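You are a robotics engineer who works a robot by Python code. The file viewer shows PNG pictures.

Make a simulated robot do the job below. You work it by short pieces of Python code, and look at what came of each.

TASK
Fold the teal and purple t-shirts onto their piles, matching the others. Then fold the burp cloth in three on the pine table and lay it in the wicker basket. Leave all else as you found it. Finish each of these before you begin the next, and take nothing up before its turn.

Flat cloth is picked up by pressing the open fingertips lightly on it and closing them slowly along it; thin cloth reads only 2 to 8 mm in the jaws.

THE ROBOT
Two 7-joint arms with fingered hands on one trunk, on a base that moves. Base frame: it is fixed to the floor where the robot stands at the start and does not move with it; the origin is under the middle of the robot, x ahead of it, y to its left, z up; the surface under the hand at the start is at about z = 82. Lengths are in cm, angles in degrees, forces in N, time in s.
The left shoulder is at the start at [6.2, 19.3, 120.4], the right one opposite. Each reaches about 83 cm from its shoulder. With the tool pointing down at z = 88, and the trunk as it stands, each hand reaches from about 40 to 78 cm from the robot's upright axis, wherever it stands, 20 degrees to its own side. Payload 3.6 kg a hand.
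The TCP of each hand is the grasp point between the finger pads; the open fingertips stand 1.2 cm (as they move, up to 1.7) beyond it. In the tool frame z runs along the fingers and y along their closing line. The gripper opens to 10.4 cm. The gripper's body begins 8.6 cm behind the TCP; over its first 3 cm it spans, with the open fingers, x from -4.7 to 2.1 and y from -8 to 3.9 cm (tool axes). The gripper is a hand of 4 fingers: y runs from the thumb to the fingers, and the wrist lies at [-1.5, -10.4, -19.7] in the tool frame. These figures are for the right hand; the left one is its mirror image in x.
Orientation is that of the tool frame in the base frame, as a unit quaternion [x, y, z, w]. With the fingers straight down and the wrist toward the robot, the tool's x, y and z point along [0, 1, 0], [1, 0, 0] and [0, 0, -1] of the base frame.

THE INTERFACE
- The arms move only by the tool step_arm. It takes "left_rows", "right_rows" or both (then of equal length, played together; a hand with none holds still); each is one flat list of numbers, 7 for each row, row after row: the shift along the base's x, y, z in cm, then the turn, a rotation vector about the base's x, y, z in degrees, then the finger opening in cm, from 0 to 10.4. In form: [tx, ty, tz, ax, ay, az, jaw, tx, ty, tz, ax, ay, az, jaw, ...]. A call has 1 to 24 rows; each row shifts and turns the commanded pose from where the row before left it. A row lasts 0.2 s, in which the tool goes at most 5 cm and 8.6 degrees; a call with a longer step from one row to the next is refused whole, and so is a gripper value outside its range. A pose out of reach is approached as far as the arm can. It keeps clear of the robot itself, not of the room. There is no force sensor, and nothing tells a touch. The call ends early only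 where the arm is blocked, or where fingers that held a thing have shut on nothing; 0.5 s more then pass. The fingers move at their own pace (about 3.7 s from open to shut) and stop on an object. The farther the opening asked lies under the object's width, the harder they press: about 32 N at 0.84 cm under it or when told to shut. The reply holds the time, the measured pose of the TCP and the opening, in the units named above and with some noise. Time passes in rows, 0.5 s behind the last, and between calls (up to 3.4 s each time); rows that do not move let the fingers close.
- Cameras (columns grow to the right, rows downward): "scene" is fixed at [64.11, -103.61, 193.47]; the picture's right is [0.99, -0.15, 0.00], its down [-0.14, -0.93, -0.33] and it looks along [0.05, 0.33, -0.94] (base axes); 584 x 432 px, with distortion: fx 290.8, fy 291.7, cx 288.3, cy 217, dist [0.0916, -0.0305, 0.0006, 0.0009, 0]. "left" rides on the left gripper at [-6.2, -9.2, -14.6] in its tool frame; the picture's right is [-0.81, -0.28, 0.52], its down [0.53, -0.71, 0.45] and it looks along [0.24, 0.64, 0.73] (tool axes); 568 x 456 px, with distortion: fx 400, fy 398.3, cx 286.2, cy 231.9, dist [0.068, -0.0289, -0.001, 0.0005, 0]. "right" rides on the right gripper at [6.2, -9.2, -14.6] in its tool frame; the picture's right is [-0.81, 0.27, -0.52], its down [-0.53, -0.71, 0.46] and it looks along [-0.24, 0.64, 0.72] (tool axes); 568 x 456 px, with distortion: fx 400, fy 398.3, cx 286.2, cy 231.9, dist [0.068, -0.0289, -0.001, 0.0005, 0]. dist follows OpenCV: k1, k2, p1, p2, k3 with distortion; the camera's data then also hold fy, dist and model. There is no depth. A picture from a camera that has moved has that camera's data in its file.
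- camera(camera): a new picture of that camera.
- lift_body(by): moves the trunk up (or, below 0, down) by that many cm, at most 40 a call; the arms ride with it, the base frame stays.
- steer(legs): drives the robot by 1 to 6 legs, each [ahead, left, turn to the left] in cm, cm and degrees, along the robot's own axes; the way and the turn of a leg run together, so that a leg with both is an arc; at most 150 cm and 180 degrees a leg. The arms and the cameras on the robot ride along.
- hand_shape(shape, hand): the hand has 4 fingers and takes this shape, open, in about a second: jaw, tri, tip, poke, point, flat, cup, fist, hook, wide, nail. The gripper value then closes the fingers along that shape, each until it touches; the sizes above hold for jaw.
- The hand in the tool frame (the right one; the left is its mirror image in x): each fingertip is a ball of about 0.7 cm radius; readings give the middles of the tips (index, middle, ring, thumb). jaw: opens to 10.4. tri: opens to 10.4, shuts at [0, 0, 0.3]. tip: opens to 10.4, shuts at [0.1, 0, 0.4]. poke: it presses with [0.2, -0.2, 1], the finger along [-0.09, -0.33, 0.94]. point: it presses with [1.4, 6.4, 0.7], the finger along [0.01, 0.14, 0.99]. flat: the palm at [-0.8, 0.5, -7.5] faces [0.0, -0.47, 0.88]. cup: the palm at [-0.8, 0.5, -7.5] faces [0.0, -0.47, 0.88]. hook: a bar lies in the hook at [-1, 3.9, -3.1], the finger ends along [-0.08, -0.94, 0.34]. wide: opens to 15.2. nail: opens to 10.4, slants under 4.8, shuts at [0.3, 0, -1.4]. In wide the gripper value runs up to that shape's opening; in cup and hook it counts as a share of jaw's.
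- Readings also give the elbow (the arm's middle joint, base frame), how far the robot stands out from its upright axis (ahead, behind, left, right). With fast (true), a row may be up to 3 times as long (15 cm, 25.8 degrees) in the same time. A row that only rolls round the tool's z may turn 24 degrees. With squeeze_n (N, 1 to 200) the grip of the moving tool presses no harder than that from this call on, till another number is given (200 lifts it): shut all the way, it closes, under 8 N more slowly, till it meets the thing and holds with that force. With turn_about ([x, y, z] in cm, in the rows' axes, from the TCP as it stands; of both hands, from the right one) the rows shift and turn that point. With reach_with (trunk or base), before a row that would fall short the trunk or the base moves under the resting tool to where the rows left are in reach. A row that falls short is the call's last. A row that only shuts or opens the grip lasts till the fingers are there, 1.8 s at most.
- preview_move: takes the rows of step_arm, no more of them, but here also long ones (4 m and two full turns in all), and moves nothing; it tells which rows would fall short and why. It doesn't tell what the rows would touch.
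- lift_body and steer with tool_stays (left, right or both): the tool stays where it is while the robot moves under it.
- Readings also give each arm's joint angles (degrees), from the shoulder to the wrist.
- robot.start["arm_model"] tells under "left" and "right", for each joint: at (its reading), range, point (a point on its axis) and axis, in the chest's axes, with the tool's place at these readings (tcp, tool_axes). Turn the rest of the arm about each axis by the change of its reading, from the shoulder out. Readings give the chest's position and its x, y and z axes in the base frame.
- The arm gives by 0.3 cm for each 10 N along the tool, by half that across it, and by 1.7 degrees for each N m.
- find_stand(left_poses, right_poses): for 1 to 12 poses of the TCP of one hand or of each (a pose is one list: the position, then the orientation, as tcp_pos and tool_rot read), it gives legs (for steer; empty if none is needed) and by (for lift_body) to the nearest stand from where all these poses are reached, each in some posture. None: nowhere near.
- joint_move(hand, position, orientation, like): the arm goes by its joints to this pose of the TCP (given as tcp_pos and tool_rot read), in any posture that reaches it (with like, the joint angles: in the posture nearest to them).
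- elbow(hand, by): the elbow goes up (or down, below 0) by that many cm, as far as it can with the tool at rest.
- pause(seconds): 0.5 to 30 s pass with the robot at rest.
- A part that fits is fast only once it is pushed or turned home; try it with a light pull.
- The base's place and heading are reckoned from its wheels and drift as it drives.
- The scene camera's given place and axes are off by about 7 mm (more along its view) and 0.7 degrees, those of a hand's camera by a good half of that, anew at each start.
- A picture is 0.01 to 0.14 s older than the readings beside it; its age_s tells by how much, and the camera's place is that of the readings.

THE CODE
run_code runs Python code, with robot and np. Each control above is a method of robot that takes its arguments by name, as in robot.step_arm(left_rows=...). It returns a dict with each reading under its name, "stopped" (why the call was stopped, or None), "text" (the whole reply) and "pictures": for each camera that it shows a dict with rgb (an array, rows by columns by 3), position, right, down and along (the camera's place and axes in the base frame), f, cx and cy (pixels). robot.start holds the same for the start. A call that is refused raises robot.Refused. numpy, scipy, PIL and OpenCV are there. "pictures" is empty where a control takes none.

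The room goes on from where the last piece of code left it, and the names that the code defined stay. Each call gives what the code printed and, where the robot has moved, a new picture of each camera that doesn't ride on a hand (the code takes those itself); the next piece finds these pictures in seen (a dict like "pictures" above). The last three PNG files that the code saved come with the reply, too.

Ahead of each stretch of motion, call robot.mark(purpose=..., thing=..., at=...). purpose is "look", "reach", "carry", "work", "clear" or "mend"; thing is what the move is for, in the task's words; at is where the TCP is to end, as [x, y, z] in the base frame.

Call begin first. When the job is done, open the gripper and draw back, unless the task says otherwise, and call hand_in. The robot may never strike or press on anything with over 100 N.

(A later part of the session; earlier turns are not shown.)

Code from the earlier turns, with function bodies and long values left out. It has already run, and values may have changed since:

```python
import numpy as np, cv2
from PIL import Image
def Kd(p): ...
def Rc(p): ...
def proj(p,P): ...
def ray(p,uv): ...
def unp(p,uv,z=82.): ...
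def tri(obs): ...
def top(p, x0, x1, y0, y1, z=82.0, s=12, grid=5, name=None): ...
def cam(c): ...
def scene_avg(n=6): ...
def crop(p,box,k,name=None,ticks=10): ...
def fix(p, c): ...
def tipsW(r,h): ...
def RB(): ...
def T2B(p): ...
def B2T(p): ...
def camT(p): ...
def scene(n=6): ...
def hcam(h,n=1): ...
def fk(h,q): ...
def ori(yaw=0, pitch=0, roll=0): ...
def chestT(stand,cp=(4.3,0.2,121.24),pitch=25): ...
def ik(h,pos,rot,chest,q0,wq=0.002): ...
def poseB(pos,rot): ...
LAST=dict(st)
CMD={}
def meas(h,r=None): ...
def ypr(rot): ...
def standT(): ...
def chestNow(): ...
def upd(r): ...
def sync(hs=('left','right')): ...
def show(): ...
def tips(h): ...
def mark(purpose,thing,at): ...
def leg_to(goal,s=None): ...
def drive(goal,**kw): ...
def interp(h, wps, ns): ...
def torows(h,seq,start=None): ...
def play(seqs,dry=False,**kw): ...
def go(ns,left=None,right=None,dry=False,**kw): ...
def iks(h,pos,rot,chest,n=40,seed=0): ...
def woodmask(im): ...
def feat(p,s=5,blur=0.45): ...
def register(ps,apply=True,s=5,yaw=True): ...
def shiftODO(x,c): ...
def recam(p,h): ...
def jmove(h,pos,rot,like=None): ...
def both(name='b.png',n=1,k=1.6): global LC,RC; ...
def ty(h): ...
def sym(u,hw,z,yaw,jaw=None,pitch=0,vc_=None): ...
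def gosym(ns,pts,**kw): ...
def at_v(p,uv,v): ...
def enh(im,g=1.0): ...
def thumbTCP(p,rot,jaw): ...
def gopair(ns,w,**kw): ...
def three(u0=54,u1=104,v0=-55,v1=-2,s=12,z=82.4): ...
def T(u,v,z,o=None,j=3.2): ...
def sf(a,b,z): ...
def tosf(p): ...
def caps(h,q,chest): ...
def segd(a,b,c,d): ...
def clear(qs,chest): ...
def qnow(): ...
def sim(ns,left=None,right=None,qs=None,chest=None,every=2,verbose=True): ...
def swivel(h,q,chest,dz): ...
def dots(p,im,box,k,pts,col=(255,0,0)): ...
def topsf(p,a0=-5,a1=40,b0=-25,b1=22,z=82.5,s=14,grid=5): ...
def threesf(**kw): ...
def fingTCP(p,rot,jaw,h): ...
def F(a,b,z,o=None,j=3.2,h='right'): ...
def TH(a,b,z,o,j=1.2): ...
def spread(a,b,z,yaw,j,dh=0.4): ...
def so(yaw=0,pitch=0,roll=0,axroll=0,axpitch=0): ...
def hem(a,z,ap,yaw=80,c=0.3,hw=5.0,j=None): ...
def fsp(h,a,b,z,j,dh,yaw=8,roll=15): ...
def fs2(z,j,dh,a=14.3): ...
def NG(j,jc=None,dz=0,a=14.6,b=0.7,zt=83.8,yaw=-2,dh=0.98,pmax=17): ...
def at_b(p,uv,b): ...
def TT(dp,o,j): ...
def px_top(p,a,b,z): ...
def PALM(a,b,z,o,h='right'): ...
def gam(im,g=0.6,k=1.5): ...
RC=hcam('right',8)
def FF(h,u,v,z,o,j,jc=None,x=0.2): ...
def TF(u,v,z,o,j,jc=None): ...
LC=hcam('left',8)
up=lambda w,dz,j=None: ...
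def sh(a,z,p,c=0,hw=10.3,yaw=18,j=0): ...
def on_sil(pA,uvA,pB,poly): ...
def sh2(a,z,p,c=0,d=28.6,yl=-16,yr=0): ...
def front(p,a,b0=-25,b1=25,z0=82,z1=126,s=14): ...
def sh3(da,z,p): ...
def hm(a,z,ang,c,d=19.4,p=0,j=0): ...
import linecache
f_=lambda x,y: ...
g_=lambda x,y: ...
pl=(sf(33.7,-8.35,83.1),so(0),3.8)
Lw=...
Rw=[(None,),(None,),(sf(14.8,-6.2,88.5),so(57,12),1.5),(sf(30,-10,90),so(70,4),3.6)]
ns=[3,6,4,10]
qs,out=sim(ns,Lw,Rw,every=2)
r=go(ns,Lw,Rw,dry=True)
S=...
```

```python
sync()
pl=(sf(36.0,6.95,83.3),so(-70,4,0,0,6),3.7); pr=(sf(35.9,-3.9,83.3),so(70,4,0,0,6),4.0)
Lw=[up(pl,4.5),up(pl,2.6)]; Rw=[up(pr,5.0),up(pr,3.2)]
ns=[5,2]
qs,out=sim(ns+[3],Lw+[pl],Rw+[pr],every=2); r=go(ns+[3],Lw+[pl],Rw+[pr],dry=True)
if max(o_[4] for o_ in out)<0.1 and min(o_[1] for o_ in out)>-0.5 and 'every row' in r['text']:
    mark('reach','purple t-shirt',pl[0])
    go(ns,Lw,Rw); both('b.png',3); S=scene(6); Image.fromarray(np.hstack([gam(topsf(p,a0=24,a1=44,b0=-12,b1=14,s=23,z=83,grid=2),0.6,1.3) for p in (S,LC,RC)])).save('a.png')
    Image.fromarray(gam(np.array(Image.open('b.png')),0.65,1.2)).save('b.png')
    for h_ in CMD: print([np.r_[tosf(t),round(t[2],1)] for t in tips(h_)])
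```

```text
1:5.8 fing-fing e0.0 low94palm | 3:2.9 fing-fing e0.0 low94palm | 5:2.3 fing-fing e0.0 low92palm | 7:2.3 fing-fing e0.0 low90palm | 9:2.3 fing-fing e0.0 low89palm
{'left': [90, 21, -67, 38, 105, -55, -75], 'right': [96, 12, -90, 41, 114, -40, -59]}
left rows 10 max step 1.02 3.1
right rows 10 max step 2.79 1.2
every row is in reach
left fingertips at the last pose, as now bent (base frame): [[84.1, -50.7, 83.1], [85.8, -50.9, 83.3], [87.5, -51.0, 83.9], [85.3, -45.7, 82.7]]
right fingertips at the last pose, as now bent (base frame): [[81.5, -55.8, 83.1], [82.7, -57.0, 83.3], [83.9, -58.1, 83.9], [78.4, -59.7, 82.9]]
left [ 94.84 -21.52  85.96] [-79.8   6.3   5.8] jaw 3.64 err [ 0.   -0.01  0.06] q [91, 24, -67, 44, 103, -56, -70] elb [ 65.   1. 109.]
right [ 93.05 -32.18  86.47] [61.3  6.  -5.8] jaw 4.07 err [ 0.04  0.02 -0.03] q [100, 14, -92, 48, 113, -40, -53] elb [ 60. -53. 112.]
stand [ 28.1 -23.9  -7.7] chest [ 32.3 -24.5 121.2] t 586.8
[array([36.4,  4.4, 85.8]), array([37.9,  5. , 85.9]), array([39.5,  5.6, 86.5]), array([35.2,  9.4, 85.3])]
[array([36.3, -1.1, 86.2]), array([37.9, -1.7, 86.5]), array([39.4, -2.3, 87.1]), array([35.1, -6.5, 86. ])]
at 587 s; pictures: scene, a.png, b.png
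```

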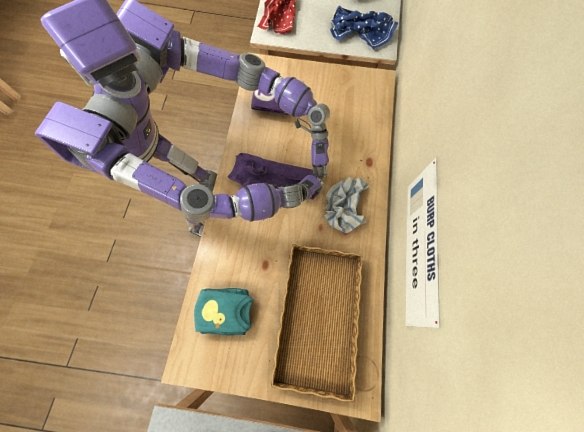

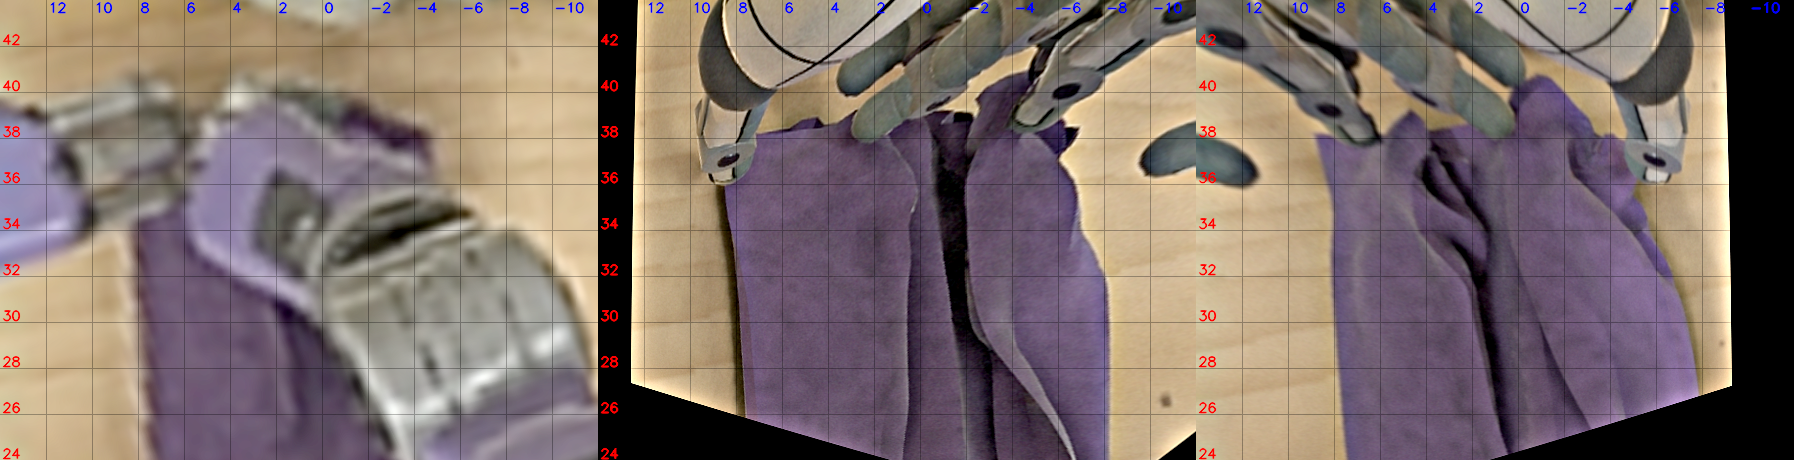

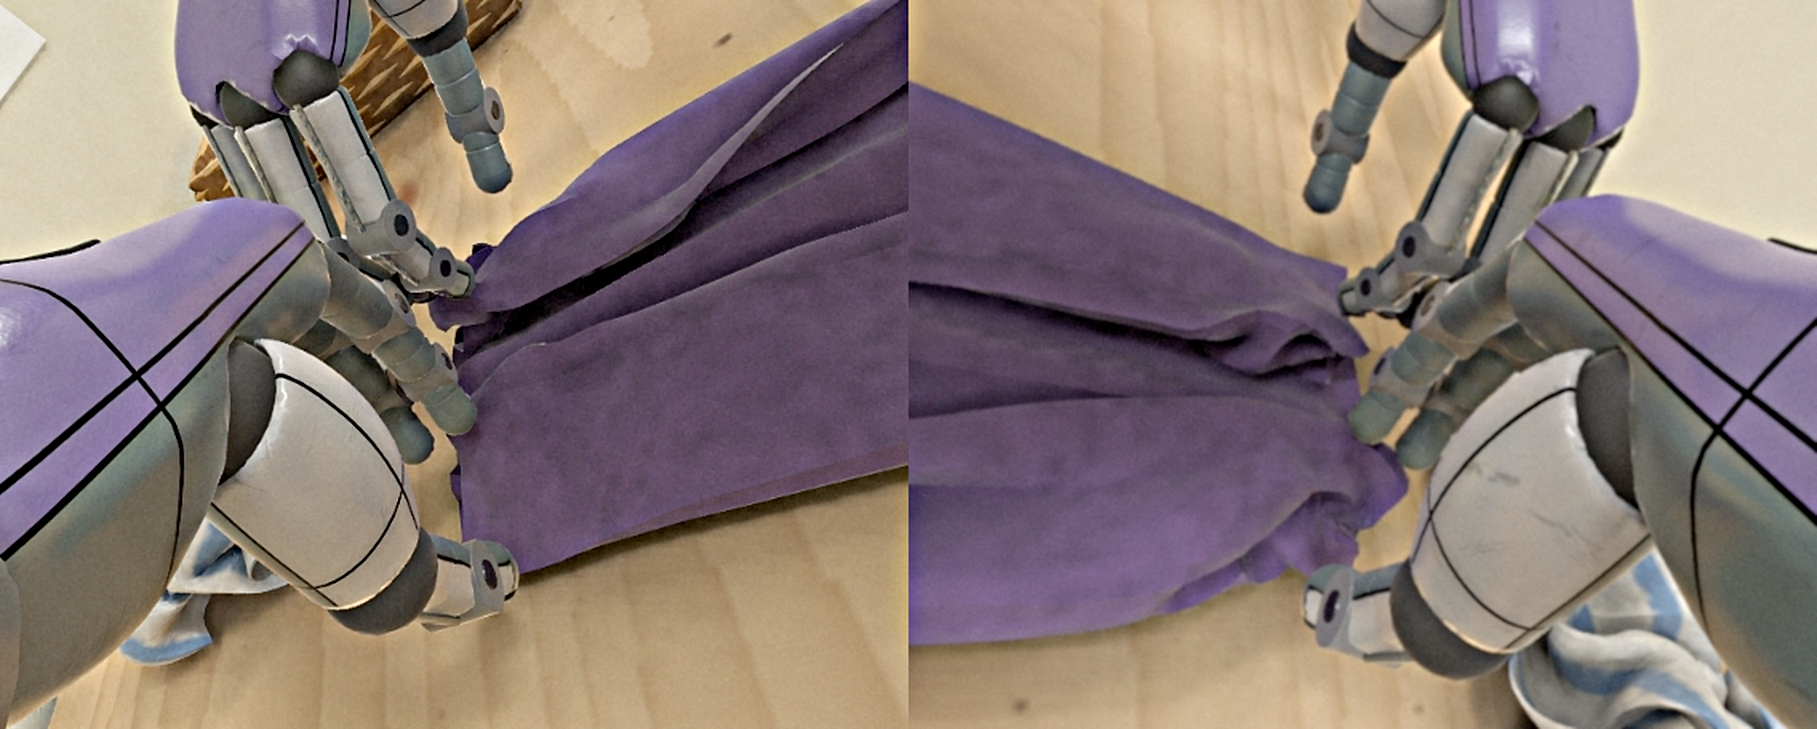

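```python
pl=(sf(35.4,6.9,83.4),so(-70,4,0,0,6),3.7); pr=(sf(35.5,-3.95,83.4),so(70,5,0,0,6),4.0)
go([4,10,3],left=[pl,(sf(35.5,6.4,83.35),None,0),(None,)],right=[pr,(sf(35.6,-3.3,83.35),None,0),(None,)],squeeze_n=22)
print(LAST['left_fingertips'],LAST['right_fingertips'])
mark('work','purple t-shirt',sf(5.5,0,87.3))
go([5],left=[(sf(34.2,6.4,87.3),so(-74,4,0,0,16))],right=[(sf(34.2,-3.4,87.3),so(74,5,0,0,16))])
both('b.png',3); Image.fromarray(gam(np.array(Image.open('b.png')),0.65,1.2)).save('b.png'); print(LAST['left_fingertips'],LAST['right_fingertips'])
w=[hem(27.5,91.5,33,78,c=1.1,hw=4.95),hem(19.5,92.3,48,82,c=.6,hw=4.95),hem(11,90.3,62,84,c=.2,hw=4.95),hem(5.5,87.4,62,84,c=0,hw=4.95)]
qs,out=sim([4,4,4,4],left=[x[0] for x in w],right=[x[1] for x in w]); r=gopair([4,4,4,4],w,dry=True)
```

```text
left [ 94.27 -22.01  83.44] [-79.7   6.3   5.8] jaw 0.49 err [ 0.   -0.04  0.09] q [88, 22, -66, 42, 103, -55, -72] elb [ 65.  -0. 108.]
right [ 92.88 -31.54  83.49] [61.3  6.7 -6. ] jaw 0.55 err [0.08 0.02 0.14] q [96, 12, -90, 43, 113, -39, -58] elb [ 60. -51. 110.]
stand [ 28.1 -23.9  -7.7] chest [ 32.2 -24.5 121.2] t 591.5
[[-0.77, 0.98, 0.45], [1.13, 0.63, 0.3], [2.78, 0.42, 0.09], [-0.18, -0.33, 0.13]] [[0.77, 0.96, 0.35], [-1.09, 0.78, 0.32], [-2.74, 0.45, -0.01], [0.09, -0.43, 0.11]]
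left [ 92.95 -21.76  87.31] [-85.    8.2  15.3] jaw 0.49 err [-0.03  0.01  0.01] q [88, 33, -70, 65, 100, -47, -67] elb [ 63.   6. 109.]
right [ 91.5  -31.42  87.36] [ 66.5   9.1 -15.5] jaw 0.53 err [0.08 0.02 0.06] q [102, 22, -98, 66, 105, -27, -47] elb [ 59. -57. 113.]
stand [ 28.1 -23.9  -7.7] chest [ 32.3 -24.5 121.2] t 593.0
[[-0.77, 0.98, 0.45], [1.04, 0.52, 0.17], [2.78, 0.42, 0.09], [-0.18, -0.33, 0.13]] [[0.65, 1.13, 0.4], [-1.0, 0.75, 0.3], [-2.83, 0.37, 0.05], [0.18, -0.47, 0.04]]
1:1.1 fing-fing e0.0 low95palm | 3:1.1 fing-fing e0.0 low96palm | 5:1.0 fing-fing e0.0 low95cam | 7:0.9 fing-fing e0.0 low94cam | 9:0.8 fing-fing e0.0 low91cam | 11:0.8 fing-fing e0.0 low88cam | 13:0.8 fing-fing e0.0 low87cam | 15:0.8 fing-fing e0.0 low85cam
{'left': [0, 55, -27, 137, 0, -12, -37], 'right': [43, 47, -80, 136, -39, -44, 3]}
left rows 16 max step 2.33 4.4
right rows 16 max step 2.33 4.4
every row is in reach
left fingertips at the last pose, as now bent (base frame): [[56.3, -37.4, 86.6], [57.2, -37.1, 88.3], [58.0, -37.1, 89.9], [57.0, -36.1, 87.1]]
right fingertips at the last pose, as now bent (base frame): [[53.0, -44.2, 86.8], [53.4, -45.0, 88.3], [53.6, -45.8, 89.9], [52.2, -45.7, 87.1]]
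at 593 s; pictures: scene, b.png
```

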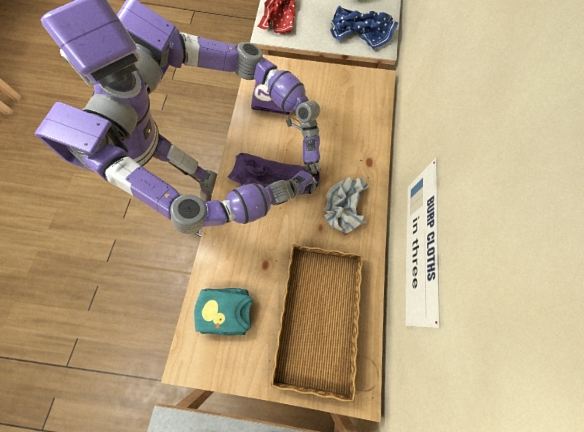

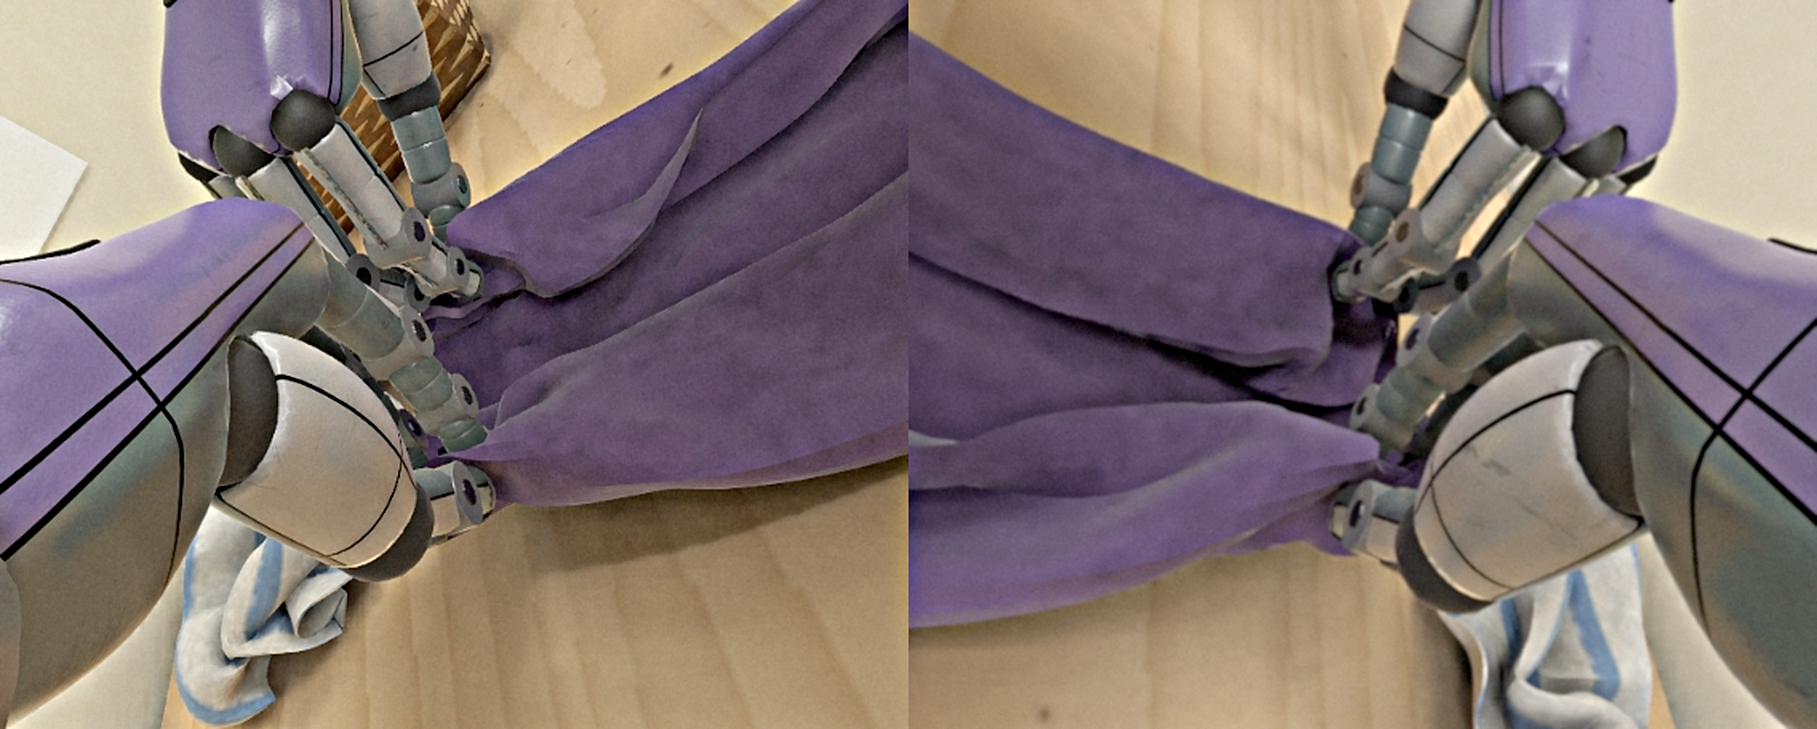

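```python
gopair([4,4,4],w[:3]); both('b.png',3); Image.fromarray(gam(np.array(Image.open('b.png')),0.65,1.2)).save('b.png')
S=scene(8); Image.fromarray(np.hstack([gam(topsf(p,a0=-6,a1=32,b0=-14,b1=14,s=21,z=83.5,grid=2),0.6,1.3) for p in (S,LC,RC)])).save('a.png')
```

```text
left [ 69.98 -19.24  90.3 ] [-101.     8.1   62.6] jaw 0.49 err [0.1  0.05 0.  ] q [22, 61, -39, 135, -1, -16, -23] elb [ 42.  20. 104.]
right [ 68.4  -29.02  90.31] [ 82.2   7.7 -62.5] jaw 0.49 err [0.11 0.04 0.01] q [66, 47, -91, 134, -30, -48, 11] elb [ 44. -66. 103.]
stand [ 28.2 -23.9  -7.7] chest [ 32.3 -24.5 121.2] t 596.0
at 597 s; pictures: scene, b.png, a.png
```

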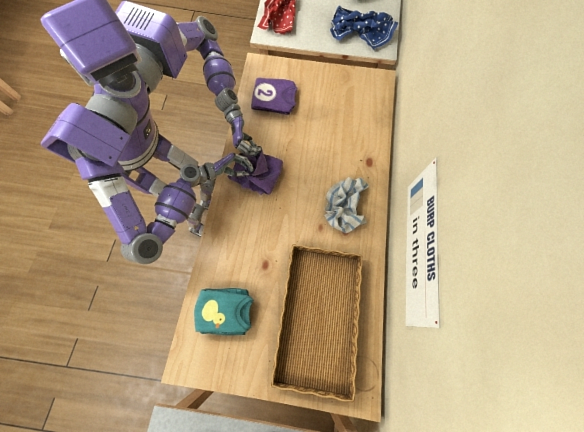

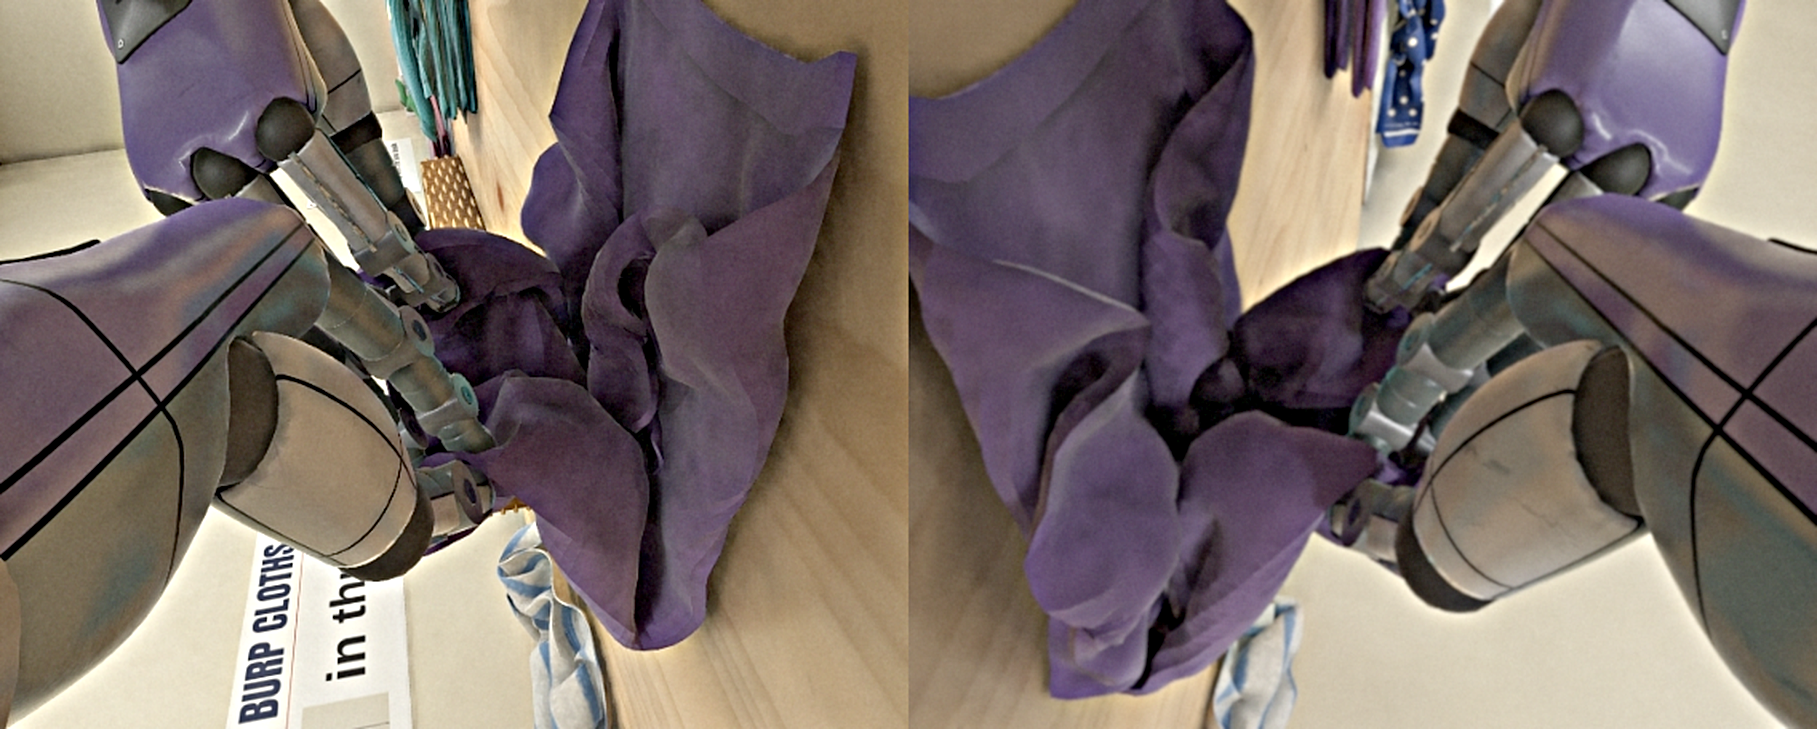

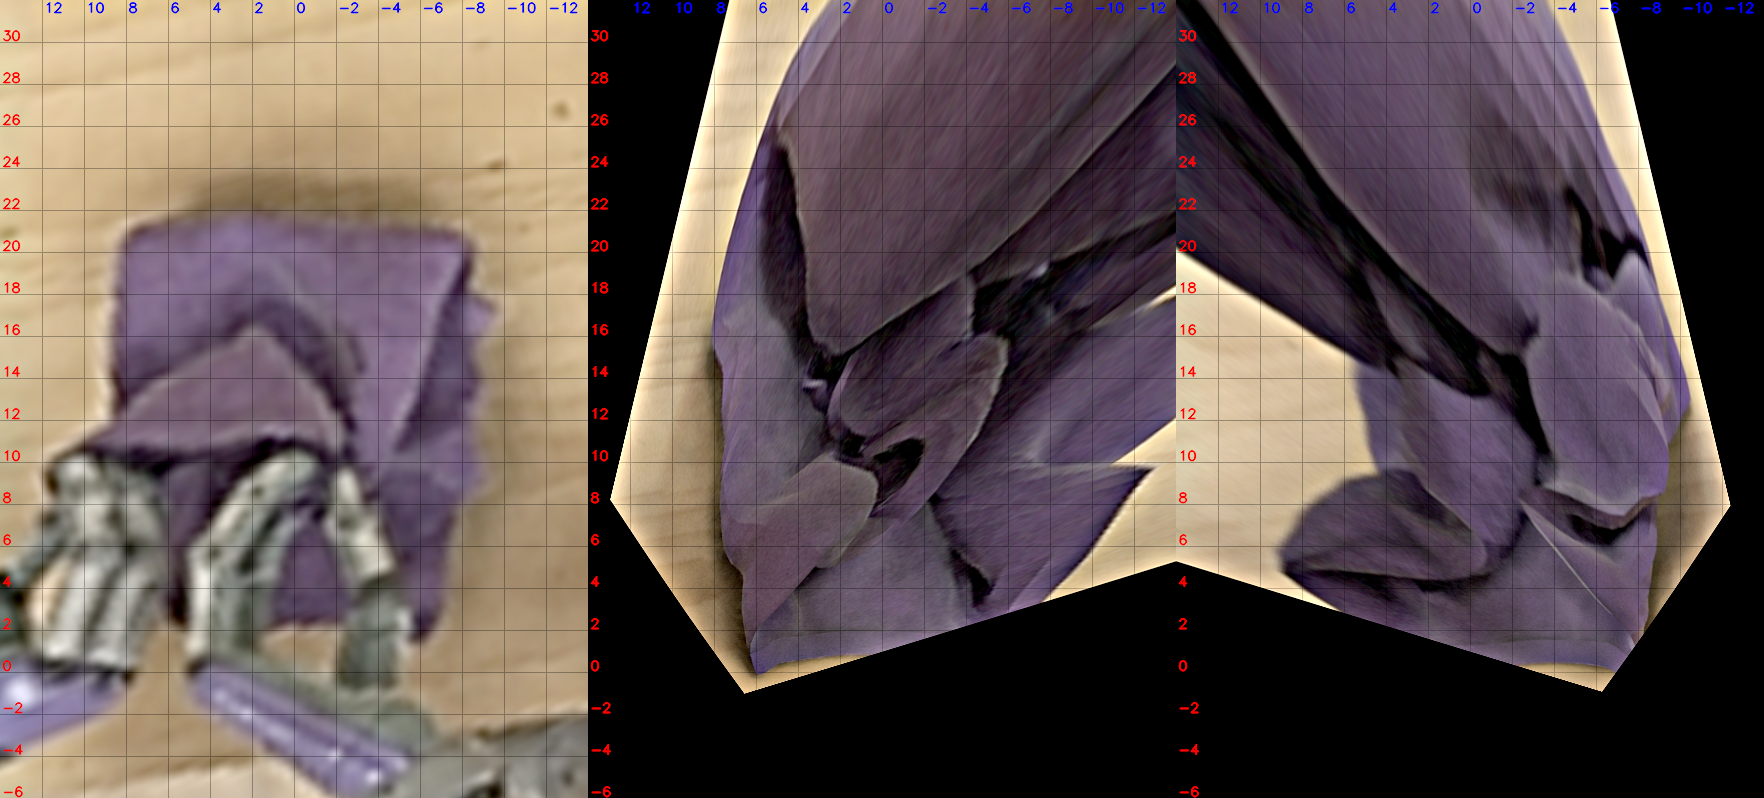

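```python
w=[hem(8.3,88.8,70,84,c=0,hw=5.0),hem(6.4,87.0,74,84,c=-0.1,hw=5.1)]
qs,out=sim([3,3],left=[x[0] for x in w],right=[x[1] for x in w]); r=gopair([3,3],w,dry=True)
for h_ in ('left','right'):
    for c_ in caps(h_,qs[h_],chestNow()): print(h_,c_[0],tosf(c_[1]),round(c_[1][2],1),tosf(c_[2]),round(c_[2][2],1),c_[3])
```

```text
1:0.9 fing-fing e0.0 low86cam | 3:1.0 fing-fing e0.0 low84cam | 5:1.1 fing-fing e0.0 low82cam
{'left': [-5, 46, -23, 130, -19, 2, -34], 'right': [52, 46, -95, 129, -63, -49, 19]}
left rows 6 max step 1.1 2.7
right rows 6 max step 1.1 2.7
every row is in reach
left fingertips at the last pose, as now bent (base frame): [[57.3, -37.8, 86.3], [57.9, -37.4, 88.1], [58.4, -37.2, 89.7], [57.8, -36.5, 86.8]]
right fingertips at the last pose, as now bent (base frame): [[53.8, -44.9, 86.4], [53.9, -45.6, 88.0], [53.8, -46.2, 89.8], [53.0, -46.3, 86.8]]
left upper [-23.9  13.3] 120.4 [-33.4  34.8] 99.6 5.5
left fore [-26.8  29.5] 97.4 [-21.4  25.1] 95.6 6.2
left fore2 [-33.4  34.8] 99.6 [-11.5  17.2] 92.4 4.5
left palm [-11.5  17.2] 92.4 [-2.3  7.4] 90.6 4.0
left fing [-1.1  3.3] 90.4 [5.1 3.3] 88.6 2.8
left thumb [-1.9 11.7] 88.6 [5.5 6.6] 87.1 2.0
left cam [-8.8 14.7] 83.8 [-10.2  16.1] 83.6 2.0
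left stalk [-9.7 15.6] 83.8 [-7.9 13.6] 89.1 1.2
right upper [-22.9 -25.2] 120.4 [-12.  -45.5] 99.2 5.5
right fore [-11.9 -37.1] 97.2 [-11.7 -30.1] 95.5 6.2
right fore2 [-12.  -45.5] 99.2 [-11.5 -17.4] 92.4 4.5
right palm [-11.5 -17.4] 92.4 [-2.3 -7.6] 90.6 4.0
right fing [-1.1 -3.5] 90.4 [ 5.1 -3.5] 88.6 2.8
right thumb [ -1.9 -11.9] 88.6 [ 5.5 -6.8] 87.1 2.0
right cam [ -8.8 -14.9] 83.8 [-10.2 -16.3] 83.6 2.0
right stalk [ -9.7 -15.8] 83.8 [ -7.9 -13.8] 89.1 1.2
at 597 s; pictures: scene
```

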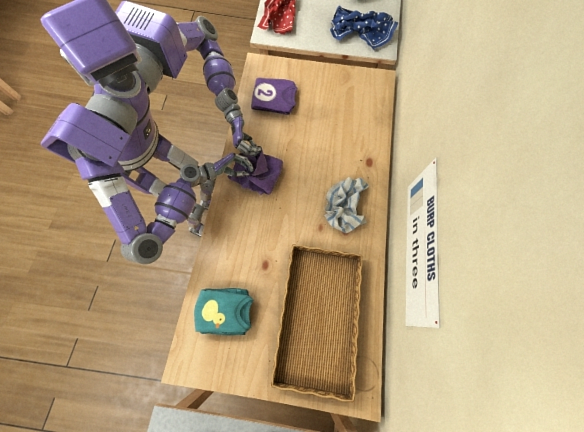

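```python
w=[hem(8.3,88.8,66,84,c=0,hw=5.0),hem(6.4,87.0,66,84,c=-0.1,hw=5.1)]
qs,out=sim([3,3],left=[x[0] for x in w],right=[x[1] for x in w])
if min(o_[5] for o_ in out)>83.2:
    gopair([3,3],w); both('b.png',3); Image.fromarray(gam(np.array(Image.open('b.png')),0.65,1.2)).save('b.png')
    S=scene(8); Image.fromarray(gam(topsf(S,a0=-6,a1=28,b0=-14,b1=14,s=24,z=84,grid=2),0.6,1.3)).save('a.png')
```

```text
1:0.9 fing-fing e0.0 low87cam | 3:1.0 fing-fing e0.0 low85cam | 5:1.1 fing-fing e0.0 low84cam
{'left': [1, 53, -28, 134, -14, -8, -27], 'right': [55, 47, -94, 133, -49, -48, 16]}
left [ 65.29 -18.69  87.06] [-101.6    7.8   66.3] jaw 0.49 err [-0.02  0.01  0.06] q [1, 54, -28, 134, -15, -7, -26] elb [ 34.  19. 102.]
right [ 63.66 -28.74  87.04] [ 82.9   7.4 -66.6] jaw 0.49 err [-0.02  0.03  0.04] q [54, 47, -93, 133, -49, -48, 15] elb [ 40. -66. 100.]
stand [ 28.1 -23.9  -7.7] chest [ 32.3 -24.5 121.2] t 598.2
at 598 s; pictures: scene, b.png, a.png
```

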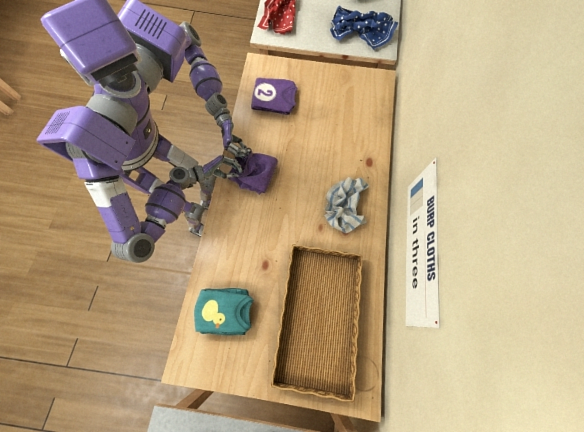

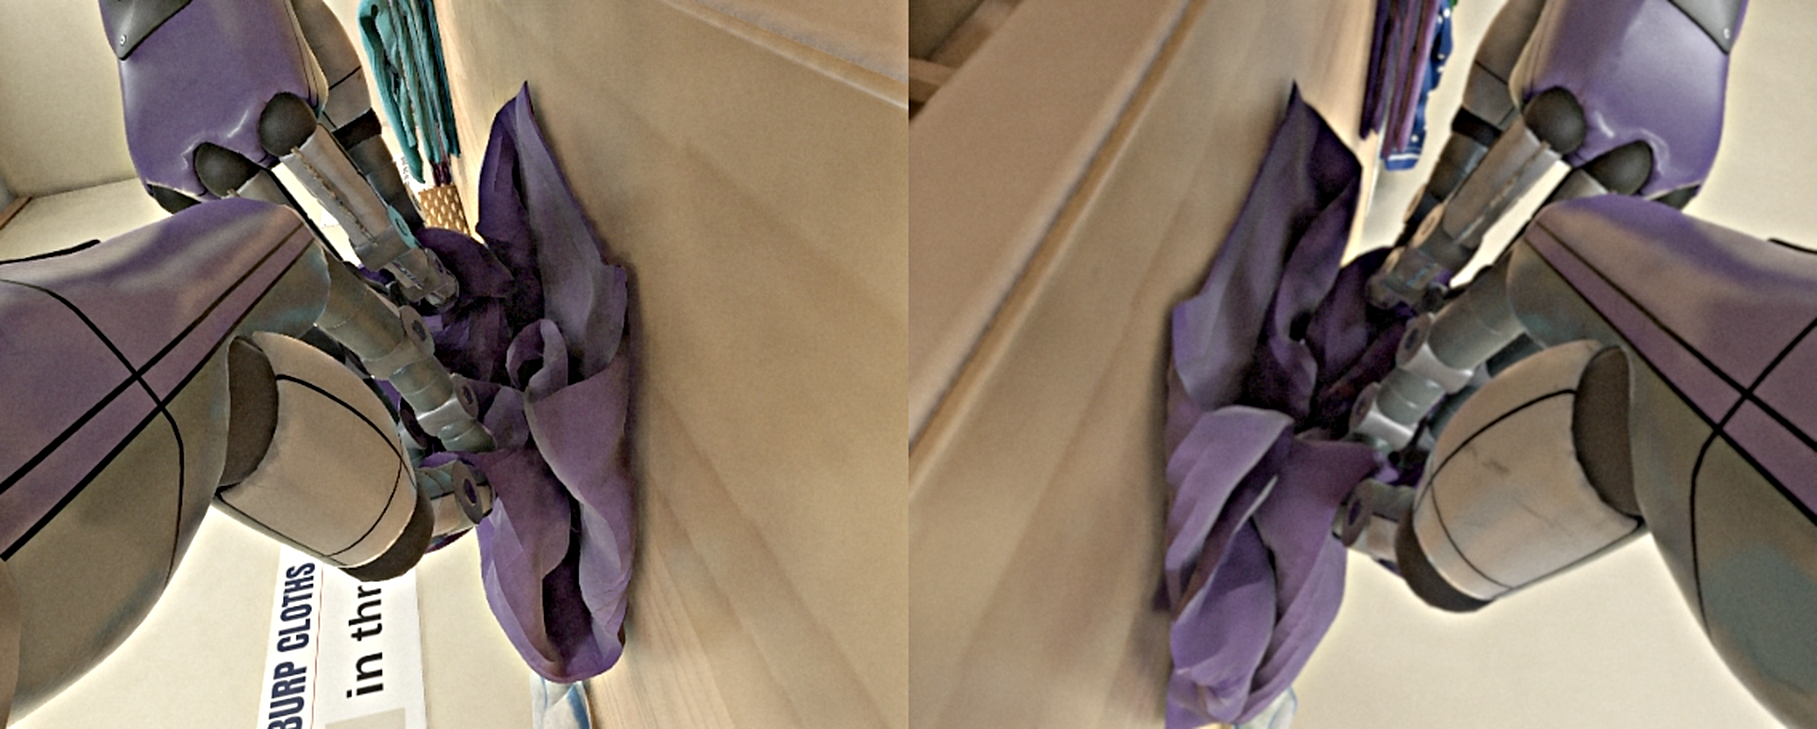

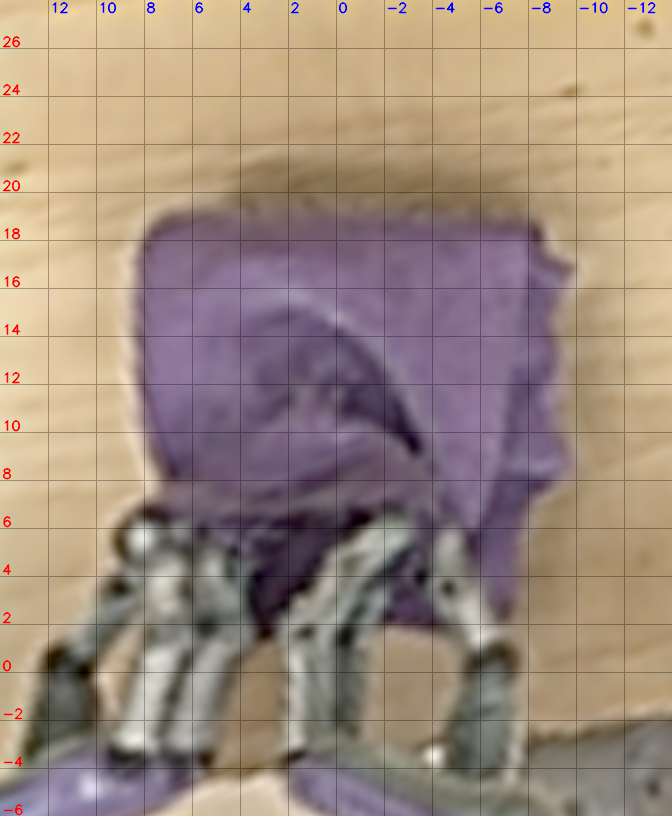

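```python
w=[hem(6.2,86.8,66,84,c=-.1,hw=5.9,j=2.6),hem(4.3,88.0,58,83,c=-.1,hw=6.6,j=2.8),hem(7,89.3,35,78,c=-.1,hw=11.5,j=3),hem(11,92,10,66,c=-.1,hw=13,j=3)]
ns=[6,3,4,4]
qs,out=sim(ns,left=[x[0] for x in w],right=[x[1] for x in w]); r=gopair(ns,w,dry=True)
if min(o[1] for o in out)>0.5 and max(o[4] for o in out)<.3 and min(o[5] for o in out)>83:
    mark('clear','purple t-shirt',w[-1][0][0])
    gopair(ns,w); both('b.png',3); Image.fromarray(gam(np.array(Image.open('b.png')),0.65,1.2)).save('b.png')
    S=scene(8); Image.fromarray(np.hstack([gam(topsf(p,a0=-3,a1=25,b0=-13,b1=13,s=23,z=84,grid=2),0.6,1.3) for p in (S,LC,RC)])).save('a.png')
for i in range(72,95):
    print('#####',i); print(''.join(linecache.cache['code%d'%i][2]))
```

```text
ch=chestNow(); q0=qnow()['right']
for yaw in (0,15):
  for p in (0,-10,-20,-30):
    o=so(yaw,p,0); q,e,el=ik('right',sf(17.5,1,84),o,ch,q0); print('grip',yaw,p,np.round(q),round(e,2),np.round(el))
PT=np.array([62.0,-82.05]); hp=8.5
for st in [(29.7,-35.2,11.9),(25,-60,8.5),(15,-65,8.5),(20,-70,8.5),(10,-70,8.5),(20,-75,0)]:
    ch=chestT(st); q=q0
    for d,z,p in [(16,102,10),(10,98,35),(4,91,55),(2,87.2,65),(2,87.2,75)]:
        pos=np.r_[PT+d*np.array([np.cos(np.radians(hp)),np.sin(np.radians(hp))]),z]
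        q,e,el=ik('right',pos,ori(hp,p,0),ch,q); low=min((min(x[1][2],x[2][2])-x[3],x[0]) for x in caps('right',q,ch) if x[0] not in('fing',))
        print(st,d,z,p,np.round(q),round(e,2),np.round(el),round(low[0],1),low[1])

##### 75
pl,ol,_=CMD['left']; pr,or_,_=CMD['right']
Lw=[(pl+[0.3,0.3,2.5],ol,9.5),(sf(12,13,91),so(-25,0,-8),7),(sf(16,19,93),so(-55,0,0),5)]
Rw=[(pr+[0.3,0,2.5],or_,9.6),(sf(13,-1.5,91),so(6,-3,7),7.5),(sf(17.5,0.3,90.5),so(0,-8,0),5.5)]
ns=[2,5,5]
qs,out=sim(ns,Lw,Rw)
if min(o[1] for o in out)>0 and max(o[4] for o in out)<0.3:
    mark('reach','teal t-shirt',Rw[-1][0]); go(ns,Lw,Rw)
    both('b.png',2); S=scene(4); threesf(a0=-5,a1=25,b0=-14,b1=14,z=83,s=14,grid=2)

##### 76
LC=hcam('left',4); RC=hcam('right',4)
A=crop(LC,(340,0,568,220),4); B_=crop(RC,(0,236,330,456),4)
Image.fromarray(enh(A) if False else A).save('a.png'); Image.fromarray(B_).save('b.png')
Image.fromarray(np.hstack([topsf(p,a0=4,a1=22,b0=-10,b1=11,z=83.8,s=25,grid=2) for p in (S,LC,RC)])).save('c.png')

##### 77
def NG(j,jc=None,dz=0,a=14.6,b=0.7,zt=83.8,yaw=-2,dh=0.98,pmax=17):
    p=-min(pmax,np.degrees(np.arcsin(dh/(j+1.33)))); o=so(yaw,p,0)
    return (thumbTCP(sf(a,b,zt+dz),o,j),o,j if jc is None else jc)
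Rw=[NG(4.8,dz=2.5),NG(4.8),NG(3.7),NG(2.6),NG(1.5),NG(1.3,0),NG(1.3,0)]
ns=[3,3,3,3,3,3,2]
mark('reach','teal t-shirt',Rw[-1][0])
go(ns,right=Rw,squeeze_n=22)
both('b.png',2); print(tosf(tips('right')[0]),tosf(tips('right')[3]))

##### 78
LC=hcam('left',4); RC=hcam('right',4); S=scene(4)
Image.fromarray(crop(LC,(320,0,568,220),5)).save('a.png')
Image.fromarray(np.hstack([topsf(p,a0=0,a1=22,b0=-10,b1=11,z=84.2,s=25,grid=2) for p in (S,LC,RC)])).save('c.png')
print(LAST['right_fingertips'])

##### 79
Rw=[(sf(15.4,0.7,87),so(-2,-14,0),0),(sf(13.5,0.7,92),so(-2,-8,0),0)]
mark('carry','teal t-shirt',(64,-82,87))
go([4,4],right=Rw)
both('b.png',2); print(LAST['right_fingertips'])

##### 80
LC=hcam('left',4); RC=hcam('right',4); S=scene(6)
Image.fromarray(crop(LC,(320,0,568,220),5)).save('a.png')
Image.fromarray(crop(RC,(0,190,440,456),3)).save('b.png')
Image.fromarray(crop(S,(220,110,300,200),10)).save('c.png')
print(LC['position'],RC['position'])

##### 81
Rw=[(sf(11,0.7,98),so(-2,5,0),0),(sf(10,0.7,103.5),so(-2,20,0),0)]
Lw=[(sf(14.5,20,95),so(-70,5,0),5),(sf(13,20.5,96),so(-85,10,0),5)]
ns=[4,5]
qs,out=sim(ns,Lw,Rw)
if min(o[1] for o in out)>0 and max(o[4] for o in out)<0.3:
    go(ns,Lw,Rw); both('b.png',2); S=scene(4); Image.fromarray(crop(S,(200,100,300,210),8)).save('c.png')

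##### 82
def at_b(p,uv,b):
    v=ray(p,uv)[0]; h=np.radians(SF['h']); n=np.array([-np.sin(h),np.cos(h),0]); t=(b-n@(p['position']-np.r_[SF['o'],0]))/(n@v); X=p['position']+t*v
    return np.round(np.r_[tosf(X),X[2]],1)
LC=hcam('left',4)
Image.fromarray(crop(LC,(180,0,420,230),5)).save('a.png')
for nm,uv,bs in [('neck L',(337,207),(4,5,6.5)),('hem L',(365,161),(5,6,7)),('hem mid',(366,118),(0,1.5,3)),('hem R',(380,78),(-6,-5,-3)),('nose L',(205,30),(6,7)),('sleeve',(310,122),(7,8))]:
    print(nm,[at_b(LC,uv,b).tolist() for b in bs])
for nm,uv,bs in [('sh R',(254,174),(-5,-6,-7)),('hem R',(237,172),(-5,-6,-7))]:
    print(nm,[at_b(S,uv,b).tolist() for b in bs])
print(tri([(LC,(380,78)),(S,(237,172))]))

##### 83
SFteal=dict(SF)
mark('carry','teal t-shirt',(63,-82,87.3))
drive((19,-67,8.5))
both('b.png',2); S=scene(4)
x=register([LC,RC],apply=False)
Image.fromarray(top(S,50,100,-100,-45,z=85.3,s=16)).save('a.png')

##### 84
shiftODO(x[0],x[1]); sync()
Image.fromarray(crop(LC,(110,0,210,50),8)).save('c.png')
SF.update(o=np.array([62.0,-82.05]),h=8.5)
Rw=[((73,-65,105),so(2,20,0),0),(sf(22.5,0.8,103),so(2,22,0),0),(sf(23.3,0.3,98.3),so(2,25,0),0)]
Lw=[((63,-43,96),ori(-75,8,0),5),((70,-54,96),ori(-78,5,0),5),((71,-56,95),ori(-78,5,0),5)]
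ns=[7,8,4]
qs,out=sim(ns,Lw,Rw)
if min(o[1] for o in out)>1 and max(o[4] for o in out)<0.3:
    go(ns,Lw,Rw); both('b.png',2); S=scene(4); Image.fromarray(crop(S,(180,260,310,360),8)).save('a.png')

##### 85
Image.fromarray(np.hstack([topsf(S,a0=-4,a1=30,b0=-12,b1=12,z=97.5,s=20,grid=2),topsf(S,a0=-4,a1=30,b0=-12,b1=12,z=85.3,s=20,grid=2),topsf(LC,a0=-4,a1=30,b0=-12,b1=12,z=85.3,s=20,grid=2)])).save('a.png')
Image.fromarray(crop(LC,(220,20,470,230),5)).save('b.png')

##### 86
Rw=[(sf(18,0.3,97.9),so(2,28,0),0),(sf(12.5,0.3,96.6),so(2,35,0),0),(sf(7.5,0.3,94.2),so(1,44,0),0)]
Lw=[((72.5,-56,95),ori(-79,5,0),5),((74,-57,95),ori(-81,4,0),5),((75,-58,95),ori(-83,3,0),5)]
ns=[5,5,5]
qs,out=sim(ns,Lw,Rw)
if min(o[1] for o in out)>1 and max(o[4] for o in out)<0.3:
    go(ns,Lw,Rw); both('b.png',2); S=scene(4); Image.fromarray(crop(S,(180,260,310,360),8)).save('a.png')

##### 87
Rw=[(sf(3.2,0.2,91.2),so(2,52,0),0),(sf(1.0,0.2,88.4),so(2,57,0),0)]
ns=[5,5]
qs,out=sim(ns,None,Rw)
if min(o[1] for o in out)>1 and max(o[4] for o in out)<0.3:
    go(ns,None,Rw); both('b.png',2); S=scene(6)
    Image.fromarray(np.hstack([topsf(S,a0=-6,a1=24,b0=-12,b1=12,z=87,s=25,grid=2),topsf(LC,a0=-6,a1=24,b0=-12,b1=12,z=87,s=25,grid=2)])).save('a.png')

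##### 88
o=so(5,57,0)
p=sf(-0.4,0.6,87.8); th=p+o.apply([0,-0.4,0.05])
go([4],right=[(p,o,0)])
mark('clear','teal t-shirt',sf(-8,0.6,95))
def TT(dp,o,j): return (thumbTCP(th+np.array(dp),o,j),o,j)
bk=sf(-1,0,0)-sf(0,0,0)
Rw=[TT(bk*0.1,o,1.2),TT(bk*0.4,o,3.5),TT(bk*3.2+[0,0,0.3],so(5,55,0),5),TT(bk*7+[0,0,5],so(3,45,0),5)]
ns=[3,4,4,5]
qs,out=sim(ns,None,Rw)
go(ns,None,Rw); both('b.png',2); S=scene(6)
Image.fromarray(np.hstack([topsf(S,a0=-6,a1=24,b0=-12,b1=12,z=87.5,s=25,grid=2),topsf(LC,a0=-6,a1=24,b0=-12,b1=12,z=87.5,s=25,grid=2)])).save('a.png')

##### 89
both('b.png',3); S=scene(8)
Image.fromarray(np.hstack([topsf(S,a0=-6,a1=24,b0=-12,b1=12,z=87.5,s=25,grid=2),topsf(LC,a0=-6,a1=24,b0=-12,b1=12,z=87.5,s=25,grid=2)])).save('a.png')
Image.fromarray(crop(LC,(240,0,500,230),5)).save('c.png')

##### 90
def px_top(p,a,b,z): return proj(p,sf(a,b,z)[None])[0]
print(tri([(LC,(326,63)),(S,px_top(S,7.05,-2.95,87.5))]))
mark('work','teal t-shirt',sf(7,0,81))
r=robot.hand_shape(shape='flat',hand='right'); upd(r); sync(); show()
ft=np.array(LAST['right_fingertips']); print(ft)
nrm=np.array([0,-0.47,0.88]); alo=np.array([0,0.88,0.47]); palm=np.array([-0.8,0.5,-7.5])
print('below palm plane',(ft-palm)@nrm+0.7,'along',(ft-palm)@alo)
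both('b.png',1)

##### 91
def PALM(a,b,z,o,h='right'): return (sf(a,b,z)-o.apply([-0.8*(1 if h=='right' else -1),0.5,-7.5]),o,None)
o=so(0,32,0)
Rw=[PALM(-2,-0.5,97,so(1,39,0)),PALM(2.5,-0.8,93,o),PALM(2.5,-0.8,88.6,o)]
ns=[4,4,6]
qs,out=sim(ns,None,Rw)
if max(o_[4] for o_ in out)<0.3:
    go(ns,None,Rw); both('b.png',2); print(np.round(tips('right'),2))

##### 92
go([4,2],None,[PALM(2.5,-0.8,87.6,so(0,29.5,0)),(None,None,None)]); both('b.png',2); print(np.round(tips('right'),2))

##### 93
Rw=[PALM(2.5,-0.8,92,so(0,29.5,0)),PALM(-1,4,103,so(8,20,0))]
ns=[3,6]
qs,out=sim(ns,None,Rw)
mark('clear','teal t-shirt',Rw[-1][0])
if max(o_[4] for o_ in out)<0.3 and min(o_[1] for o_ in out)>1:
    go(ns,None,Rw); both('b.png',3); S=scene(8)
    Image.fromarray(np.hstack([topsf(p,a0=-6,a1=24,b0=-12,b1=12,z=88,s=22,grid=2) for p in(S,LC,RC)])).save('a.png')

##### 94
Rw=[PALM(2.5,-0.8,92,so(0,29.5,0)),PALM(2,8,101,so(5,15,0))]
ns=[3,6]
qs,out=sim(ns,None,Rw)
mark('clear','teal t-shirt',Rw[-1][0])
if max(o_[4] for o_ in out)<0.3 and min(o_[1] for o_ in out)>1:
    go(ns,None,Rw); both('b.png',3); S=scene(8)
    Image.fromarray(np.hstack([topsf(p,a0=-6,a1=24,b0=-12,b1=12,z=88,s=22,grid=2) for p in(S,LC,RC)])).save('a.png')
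at 603 s; pictures: scene, b.png, a.png
```

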